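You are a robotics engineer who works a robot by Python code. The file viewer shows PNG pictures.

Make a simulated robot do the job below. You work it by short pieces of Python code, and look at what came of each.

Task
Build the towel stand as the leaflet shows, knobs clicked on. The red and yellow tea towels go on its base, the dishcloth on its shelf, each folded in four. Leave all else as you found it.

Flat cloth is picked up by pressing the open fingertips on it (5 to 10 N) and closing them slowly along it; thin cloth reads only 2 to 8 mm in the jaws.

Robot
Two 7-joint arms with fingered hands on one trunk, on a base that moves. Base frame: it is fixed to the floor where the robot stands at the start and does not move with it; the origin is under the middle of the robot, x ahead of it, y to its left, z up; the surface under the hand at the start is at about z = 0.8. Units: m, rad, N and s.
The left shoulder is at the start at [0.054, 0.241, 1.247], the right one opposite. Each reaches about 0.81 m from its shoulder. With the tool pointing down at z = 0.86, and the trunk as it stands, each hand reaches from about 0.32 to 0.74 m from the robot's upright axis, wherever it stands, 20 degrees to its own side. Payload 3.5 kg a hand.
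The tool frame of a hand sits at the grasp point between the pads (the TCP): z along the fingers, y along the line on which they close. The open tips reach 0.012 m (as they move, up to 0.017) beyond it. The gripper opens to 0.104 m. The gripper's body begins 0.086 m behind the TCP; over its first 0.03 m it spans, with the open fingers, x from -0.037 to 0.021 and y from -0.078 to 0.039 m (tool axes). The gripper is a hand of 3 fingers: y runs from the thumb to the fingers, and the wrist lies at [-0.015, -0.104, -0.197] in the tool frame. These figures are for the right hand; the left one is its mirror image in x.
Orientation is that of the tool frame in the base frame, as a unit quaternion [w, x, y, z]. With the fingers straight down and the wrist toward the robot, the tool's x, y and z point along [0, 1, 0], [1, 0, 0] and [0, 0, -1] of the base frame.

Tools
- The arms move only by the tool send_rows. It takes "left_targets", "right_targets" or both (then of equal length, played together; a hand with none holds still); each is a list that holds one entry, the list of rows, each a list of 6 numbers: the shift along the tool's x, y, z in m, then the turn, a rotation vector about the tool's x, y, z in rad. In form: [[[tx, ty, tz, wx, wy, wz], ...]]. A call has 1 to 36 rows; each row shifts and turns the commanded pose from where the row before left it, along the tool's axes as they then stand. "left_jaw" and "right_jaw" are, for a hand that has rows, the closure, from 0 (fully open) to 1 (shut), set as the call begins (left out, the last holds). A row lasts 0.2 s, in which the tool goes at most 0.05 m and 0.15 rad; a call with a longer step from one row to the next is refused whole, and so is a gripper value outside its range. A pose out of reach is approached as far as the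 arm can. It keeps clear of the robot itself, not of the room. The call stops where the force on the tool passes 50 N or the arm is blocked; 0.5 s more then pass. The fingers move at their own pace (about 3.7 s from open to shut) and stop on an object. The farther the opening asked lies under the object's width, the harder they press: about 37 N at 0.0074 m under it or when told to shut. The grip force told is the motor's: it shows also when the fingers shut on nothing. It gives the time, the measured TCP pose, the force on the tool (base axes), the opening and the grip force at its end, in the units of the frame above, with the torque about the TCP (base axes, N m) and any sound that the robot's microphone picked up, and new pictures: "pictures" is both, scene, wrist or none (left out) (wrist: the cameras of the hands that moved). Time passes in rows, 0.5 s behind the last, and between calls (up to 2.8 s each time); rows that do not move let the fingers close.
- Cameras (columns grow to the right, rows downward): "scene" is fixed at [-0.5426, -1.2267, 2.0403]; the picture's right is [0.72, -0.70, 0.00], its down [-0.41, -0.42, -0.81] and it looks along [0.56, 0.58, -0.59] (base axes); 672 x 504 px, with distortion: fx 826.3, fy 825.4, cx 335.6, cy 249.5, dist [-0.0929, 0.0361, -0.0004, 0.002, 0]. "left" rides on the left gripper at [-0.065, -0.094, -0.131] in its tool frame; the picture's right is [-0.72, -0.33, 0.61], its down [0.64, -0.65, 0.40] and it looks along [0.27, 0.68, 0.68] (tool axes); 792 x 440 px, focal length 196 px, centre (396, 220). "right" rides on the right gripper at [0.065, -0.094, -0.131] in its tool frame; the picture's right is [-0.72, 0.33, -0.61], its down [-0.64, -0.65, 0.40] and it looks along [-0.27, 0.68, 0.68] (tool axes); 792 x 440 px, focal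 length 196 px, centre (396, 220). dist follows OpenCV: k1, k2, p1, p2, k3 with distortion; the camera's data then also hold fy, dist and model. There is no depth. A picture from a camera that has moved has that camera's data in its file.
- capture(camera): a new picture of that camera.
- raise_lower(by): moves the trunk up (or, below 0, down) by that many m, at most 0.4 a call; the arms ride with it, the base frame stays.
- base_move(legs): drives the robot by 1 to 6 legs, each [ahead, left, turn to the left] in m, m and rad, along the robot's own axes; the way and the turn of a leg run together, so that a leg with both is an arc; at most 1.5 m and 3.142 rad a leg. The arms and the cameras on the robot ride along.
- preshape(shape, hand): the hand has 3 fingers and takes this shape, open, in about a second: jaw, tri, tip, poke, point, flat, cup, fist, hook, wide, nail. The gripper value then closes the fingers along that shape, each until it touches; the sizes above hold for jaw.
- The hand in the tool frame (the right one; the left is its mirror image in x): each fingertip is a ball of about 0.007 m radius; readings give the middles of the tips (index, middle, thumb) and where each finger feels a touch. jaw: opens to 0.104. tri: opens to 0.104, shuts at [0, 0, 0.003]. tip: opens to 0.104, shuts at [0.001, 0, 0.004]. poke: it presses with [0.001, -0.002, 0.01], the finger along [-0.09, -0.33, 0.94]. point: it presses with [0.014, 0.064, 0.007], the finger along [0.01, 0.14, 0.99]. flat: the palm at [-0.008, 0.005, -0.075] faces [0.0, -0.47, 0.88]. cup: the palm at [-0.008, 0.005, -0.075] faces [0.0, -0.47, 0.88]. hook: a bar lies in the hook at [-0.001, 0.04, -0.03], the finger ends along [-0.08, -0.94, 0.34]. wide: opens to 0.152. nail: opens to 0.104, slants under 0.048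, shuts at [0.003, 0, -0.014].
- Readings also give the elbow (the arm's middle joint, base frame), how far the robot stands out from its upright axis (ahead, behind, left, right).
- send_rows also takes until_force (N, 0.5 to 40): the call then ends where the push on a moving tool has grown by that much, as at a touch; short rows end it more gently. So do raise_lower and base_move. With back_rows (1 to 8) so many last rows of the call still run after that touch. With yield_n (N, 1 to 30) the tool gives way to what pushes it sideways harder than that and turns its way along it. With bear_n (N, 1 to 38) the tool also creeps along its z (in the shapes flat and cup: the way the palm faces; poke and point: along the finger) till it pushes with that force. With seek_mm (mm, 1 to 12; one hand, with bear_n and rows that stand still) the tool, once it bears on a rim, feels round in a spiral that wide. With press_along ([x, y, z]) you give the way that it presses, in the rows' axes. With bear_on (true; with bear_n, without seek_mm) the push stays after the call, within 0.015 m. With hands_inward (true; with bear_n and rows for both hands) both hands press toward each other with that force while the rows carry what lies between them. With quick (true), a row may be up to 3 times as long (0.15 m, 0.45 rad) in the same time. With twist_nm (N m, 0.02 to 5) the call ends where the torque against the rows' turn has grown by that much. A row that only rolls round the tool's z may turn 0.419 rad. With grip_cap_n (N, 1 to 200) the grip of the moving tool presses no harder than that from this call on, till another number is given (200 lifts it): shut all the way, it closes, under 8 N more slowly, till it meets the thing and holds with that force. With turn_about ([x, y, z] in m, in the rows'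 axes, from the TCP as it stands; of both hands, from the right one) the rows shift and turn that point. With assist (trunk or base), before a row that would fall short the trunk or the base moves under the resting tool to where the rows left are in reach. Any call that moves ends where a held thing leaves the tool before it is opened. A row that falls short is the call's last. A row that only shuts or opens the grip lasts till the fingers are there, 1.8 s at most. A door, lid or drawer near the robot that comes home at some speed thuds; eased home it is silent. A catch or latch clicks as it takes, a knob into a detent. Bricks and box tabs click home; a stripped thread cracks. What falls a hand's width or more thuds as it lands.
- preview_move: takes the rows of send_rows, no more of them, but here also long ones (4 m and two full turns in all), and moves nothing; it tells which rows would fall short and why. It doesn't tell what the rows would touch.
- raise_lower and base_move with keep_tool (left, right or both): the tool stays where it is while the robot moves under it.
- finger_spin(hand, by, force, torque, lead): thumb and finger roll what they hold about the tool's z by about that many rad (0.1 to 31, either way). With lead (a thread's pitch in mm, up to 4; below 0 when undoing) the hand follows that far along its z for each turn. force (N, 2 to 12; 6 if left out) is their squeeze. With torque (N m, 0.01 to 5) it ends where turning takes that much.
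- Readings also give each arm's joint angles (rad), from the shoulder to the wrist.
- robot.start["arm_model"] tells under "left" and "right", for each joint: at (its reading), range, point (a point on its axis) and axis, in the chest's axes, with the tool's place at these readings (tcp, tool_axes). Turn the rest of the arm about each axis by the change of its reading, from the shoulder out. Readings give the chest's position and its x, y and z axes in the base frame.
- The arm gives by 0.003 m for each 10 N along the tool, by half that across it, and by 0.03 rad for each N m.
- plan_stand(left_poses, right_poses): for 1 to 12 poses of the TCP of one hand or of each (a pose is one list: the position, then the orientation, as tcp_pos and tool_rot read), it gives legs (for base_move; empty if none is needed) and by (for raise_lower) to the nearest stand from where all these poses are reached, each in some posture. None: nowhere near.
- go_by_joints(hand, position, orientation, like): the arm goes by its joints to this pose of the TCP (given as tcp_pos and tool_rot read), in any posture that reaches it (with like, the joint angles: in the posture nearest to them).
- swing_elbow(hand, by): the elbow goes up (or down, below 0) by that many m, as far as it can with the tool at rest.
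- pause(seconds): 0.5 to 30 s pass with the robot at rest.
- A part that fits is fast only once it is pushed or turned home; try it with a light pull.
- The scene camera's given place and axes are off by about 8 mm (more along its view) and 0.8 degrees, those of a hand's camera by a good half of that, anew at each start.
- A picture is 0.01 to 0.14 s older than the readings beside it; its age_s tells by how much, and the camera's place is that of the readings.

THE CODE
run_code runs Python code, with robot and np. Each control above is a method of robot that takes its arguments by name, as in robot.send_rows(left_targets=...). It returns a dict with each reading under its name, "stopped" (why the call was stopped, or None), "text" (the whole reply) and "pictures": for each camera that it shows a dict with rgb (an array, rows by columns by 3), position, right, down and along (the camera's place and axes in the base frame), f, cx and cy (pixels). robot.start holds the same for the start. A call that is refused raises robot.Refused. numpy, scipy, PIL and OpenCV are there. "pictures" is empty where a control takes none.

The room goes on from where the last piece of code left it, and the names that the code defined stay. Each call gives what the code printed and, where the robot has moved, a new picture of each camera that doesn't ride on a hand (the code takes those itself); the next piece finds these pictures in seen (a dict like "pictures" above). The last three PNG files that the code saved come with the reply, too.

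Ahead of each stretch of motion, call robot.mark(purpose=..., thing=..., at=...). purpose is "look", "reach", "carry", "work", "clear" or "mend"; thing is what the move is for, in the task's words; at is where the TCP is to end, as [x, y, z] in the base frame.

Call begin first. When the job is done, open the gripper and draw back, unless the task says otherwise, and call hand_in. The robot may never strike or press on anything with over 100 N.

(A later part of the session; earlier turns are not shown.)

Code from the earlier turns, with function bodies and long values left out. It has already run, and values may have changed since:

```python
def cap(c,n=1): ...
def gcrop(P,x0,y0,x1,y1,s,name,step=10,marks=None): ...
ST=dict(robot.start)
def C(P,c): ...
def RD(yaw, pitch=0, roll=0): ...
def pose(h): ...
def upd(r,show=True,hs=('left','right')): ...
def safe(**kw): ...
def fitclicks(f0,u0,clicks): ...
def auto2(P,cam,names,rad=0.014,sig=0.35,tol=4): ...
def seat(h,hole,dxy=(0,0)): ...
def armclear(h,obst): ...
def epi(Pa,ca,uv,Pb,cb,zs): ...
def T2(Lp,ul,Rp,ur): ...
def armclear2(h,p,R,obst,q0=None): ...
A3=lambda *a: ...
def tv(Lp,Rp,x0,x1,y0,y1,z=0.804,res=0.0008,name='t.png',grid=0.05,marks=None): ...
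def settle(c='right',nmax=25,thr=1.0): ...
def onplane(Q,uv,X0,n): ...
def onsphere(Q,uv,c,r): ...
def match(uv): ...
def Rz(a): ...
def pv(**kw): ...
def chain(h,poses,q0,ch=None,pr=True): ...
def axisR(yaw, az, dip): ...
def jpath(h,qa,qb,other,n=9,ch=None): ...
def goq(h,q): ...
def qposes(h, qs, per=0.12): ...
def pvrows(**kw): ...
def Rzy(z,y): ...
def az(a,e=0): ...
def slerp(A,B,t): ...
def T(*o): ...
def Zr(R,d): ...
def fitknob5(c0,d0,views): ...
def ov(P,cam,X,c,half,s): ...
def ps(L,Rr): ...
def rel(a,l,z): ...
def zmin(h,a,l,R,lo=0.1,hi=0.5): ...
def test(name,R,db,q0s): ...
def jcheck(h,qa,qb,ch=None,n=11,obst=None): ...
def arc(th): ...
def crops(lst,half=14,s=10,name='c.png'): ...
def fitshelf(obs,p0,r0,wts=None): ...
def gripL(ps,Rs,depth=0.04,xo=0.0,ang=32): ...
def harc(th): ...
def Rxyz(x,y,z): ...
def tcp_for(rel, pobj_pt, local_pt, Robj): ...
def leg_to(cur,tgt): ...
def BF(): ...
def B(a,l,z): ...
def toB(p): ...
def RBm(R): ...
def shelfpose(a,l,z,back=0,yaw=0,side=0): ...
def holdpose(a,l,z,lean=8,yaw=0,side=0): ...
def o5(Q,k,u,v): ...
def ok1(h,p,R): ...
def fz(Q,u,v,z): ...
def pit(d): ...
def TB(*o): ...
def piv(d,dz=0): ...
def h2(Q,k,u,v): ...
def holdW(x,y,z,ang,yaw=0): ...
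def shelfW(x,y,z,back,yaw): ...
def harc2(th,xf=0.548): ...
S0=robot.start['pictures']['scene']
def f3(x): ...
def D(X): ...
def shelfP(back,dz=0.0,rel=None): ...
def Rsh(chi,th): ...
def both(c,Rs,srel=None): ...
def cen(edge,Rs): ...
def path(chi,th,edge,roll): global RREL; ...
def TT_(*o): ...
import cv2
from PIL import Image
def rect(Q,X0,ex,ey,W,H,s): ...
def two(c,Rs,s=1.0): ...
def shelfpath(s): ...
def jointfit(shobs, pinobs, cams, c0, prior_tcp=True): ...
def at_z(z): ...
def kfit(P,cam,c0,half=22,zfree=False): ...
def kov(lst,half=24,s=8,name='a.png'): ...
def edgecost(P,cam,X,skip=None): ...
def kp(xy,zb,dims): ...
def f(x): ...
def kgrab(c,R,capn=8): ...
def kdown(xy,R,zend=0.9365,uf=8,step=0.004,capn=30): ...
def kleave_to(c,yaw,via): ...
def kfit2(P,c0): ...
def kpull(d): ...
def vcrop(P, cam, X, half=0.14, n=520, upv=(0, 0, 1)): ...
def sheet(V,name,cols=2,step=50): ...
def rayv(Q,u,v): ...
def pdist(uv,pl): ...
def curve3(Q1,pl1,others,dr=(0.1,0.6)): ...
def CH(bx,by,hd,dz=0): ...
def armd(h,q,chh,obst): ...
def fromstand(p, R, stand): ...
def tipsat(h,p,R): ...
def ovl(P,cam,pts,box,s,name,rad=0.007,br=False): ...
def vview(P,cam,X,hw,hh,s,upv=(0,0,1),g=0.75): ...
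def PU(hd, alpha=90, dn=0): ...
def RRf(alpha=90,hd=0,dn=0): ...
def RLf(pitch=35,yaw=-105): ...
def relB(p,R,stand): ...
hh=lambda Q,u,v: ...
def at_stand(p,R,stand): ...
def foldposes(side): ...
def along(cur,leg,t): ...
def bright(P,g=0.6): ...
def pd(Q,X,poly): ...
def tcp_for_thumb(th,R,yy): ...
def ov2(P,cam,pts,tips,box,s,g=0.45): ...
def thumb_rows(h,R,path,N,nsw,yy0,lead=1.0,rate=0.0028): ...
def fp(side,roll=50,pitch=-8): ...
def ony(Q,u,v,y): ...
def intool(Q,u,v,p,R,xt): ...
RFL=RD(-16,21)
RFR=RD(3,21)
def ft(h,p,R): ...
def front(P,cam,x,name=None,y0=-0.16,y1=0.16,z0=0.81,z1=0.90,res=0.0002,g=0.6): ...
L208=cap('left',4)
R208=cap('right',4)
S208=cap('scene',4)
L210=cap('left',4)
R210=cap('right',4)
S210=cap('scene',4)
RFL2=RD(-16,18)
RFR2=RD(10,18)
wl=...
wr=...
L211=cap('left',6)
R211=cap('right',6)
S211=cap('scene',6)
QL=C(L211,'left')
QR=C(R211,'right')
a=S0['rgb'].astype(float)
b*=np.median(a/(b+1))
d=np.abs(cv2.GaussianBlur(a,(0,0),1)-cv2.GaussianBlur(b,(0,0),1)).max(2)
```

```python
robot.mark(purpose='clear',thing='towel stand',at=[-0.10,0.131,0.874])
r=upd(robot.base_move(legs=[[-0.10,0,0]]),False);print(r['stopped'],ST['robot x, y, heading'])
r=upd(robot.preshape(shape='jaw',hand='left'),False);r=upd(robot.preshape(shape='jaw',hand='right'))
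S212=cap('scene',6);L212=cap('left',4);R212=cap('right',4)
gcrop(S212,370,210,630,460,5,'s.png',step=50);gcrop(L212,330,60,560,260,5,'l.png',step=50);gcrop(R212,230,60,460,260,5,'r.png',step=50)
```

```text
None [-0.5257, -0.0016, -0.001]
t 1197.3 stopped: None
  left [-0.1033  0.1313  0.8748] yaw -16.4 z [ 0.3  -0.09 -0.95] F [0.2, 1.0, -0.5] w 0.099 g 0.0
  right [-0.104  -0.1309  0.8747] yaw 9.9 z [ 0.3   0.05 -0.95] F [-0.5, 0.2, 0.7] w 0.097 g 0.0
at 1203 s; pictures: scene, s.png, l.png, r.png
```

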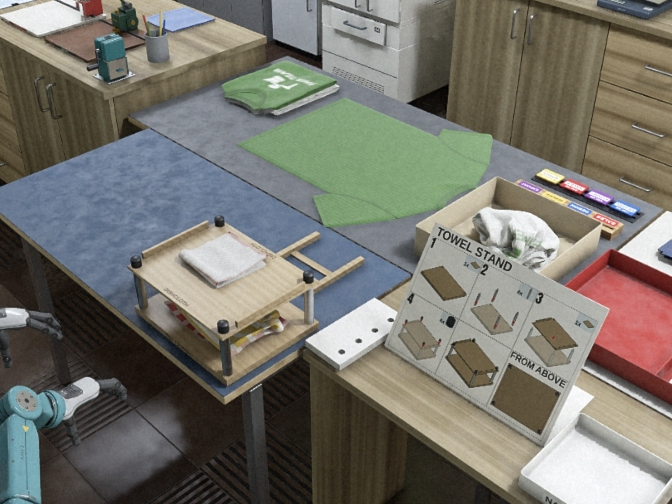

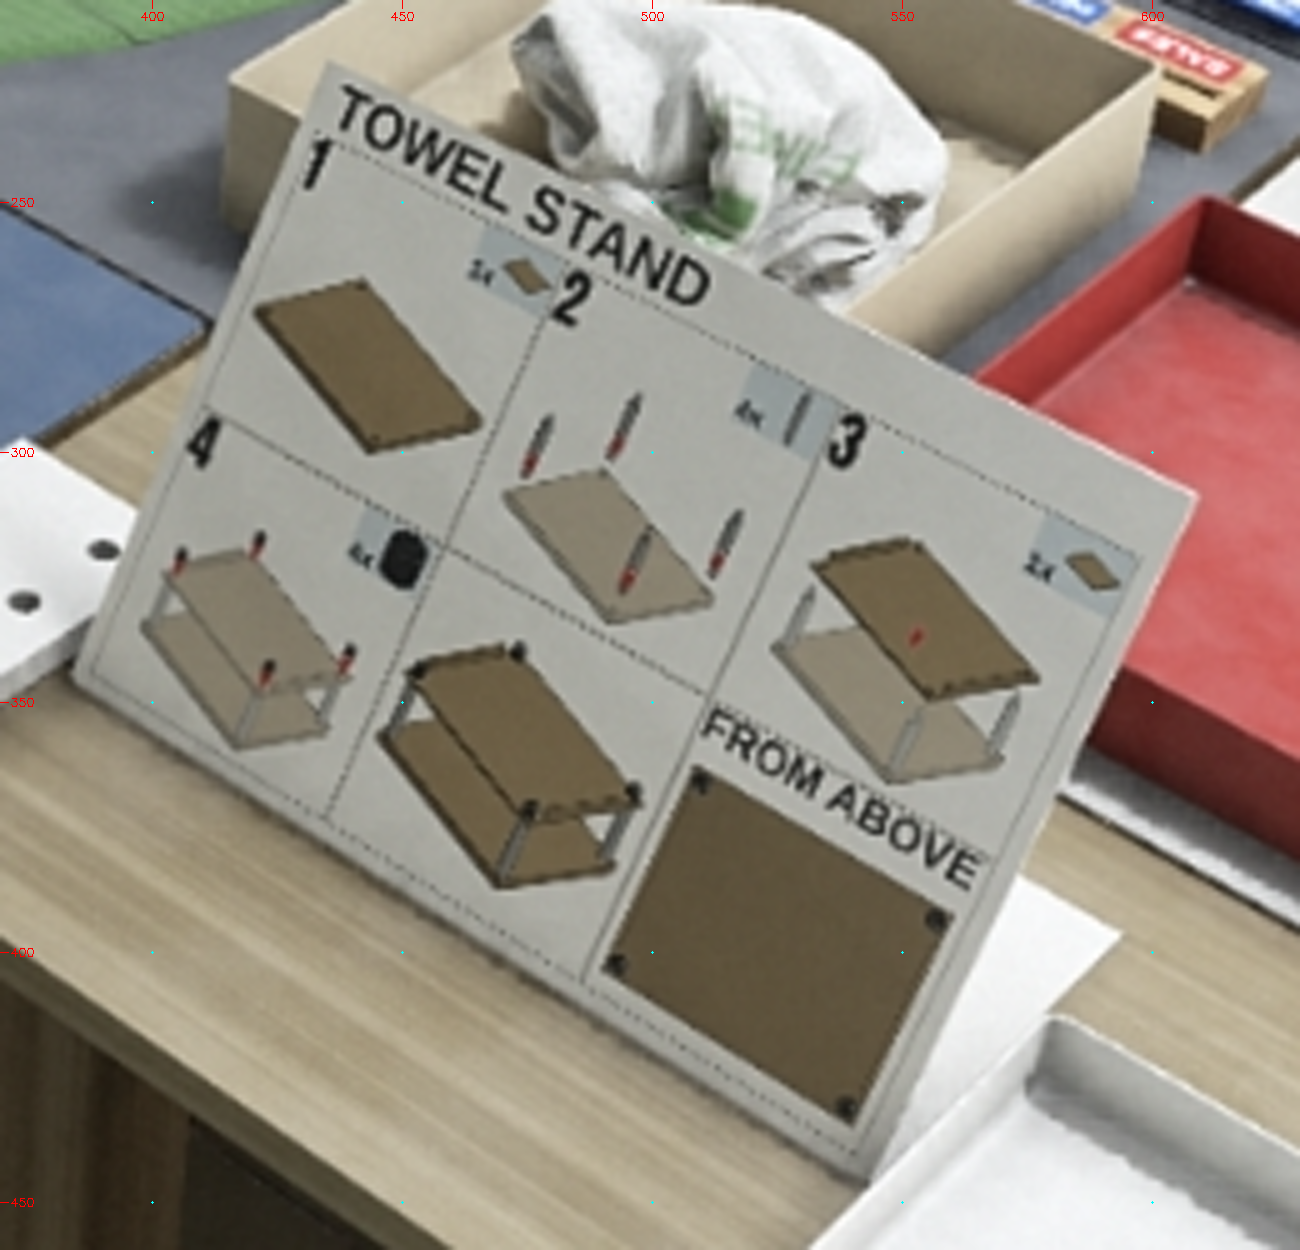

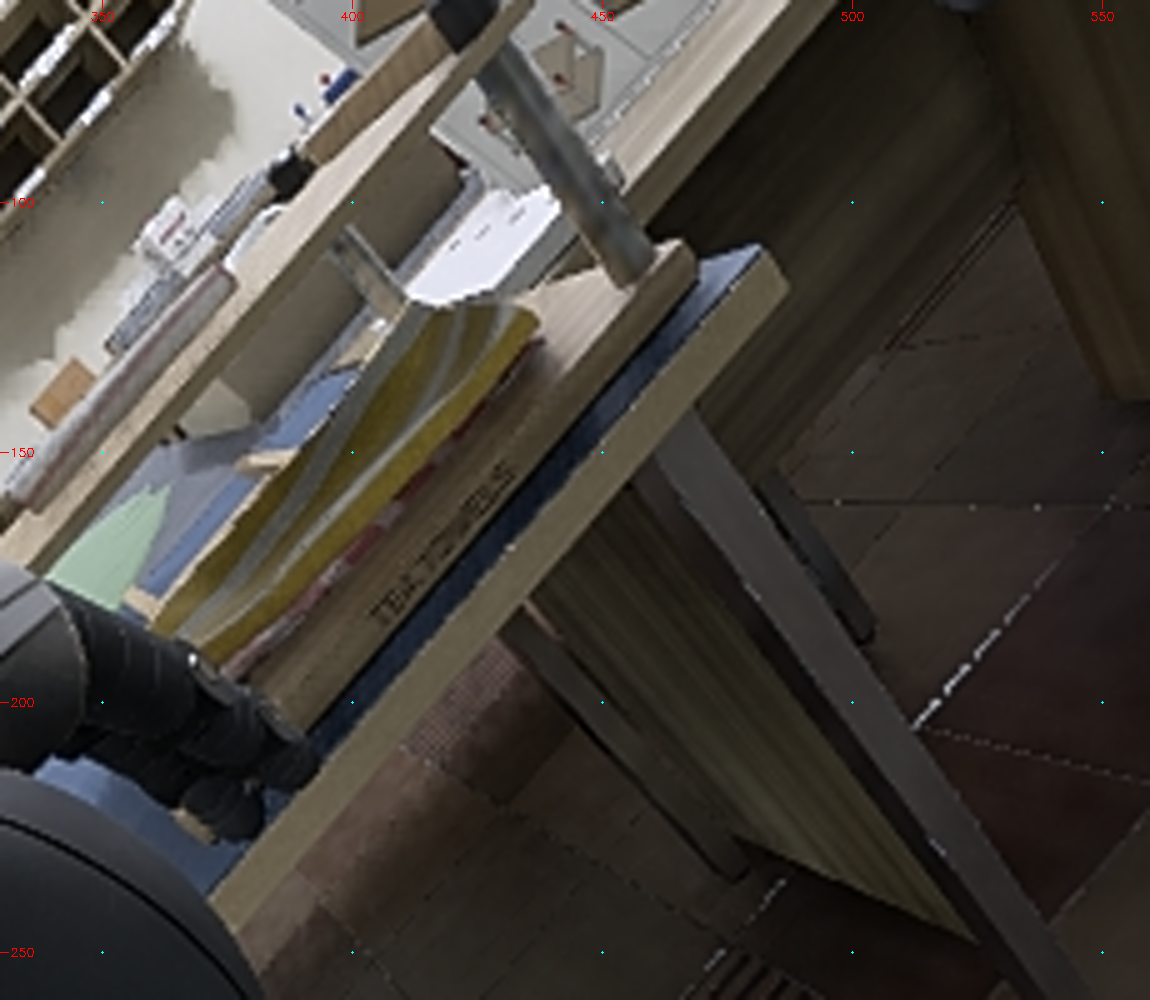

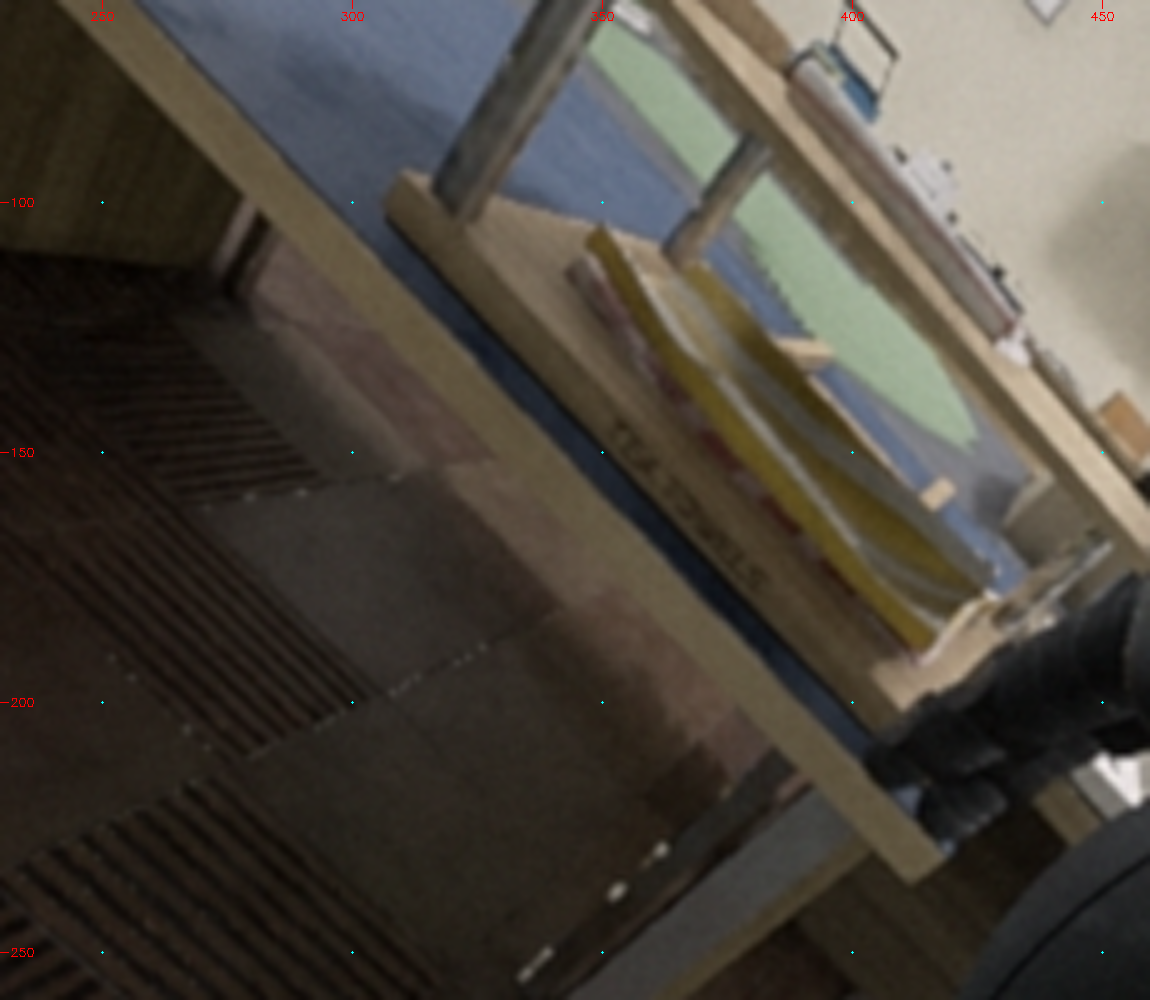

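Request:
hand_in()

```text
Handed in.
```

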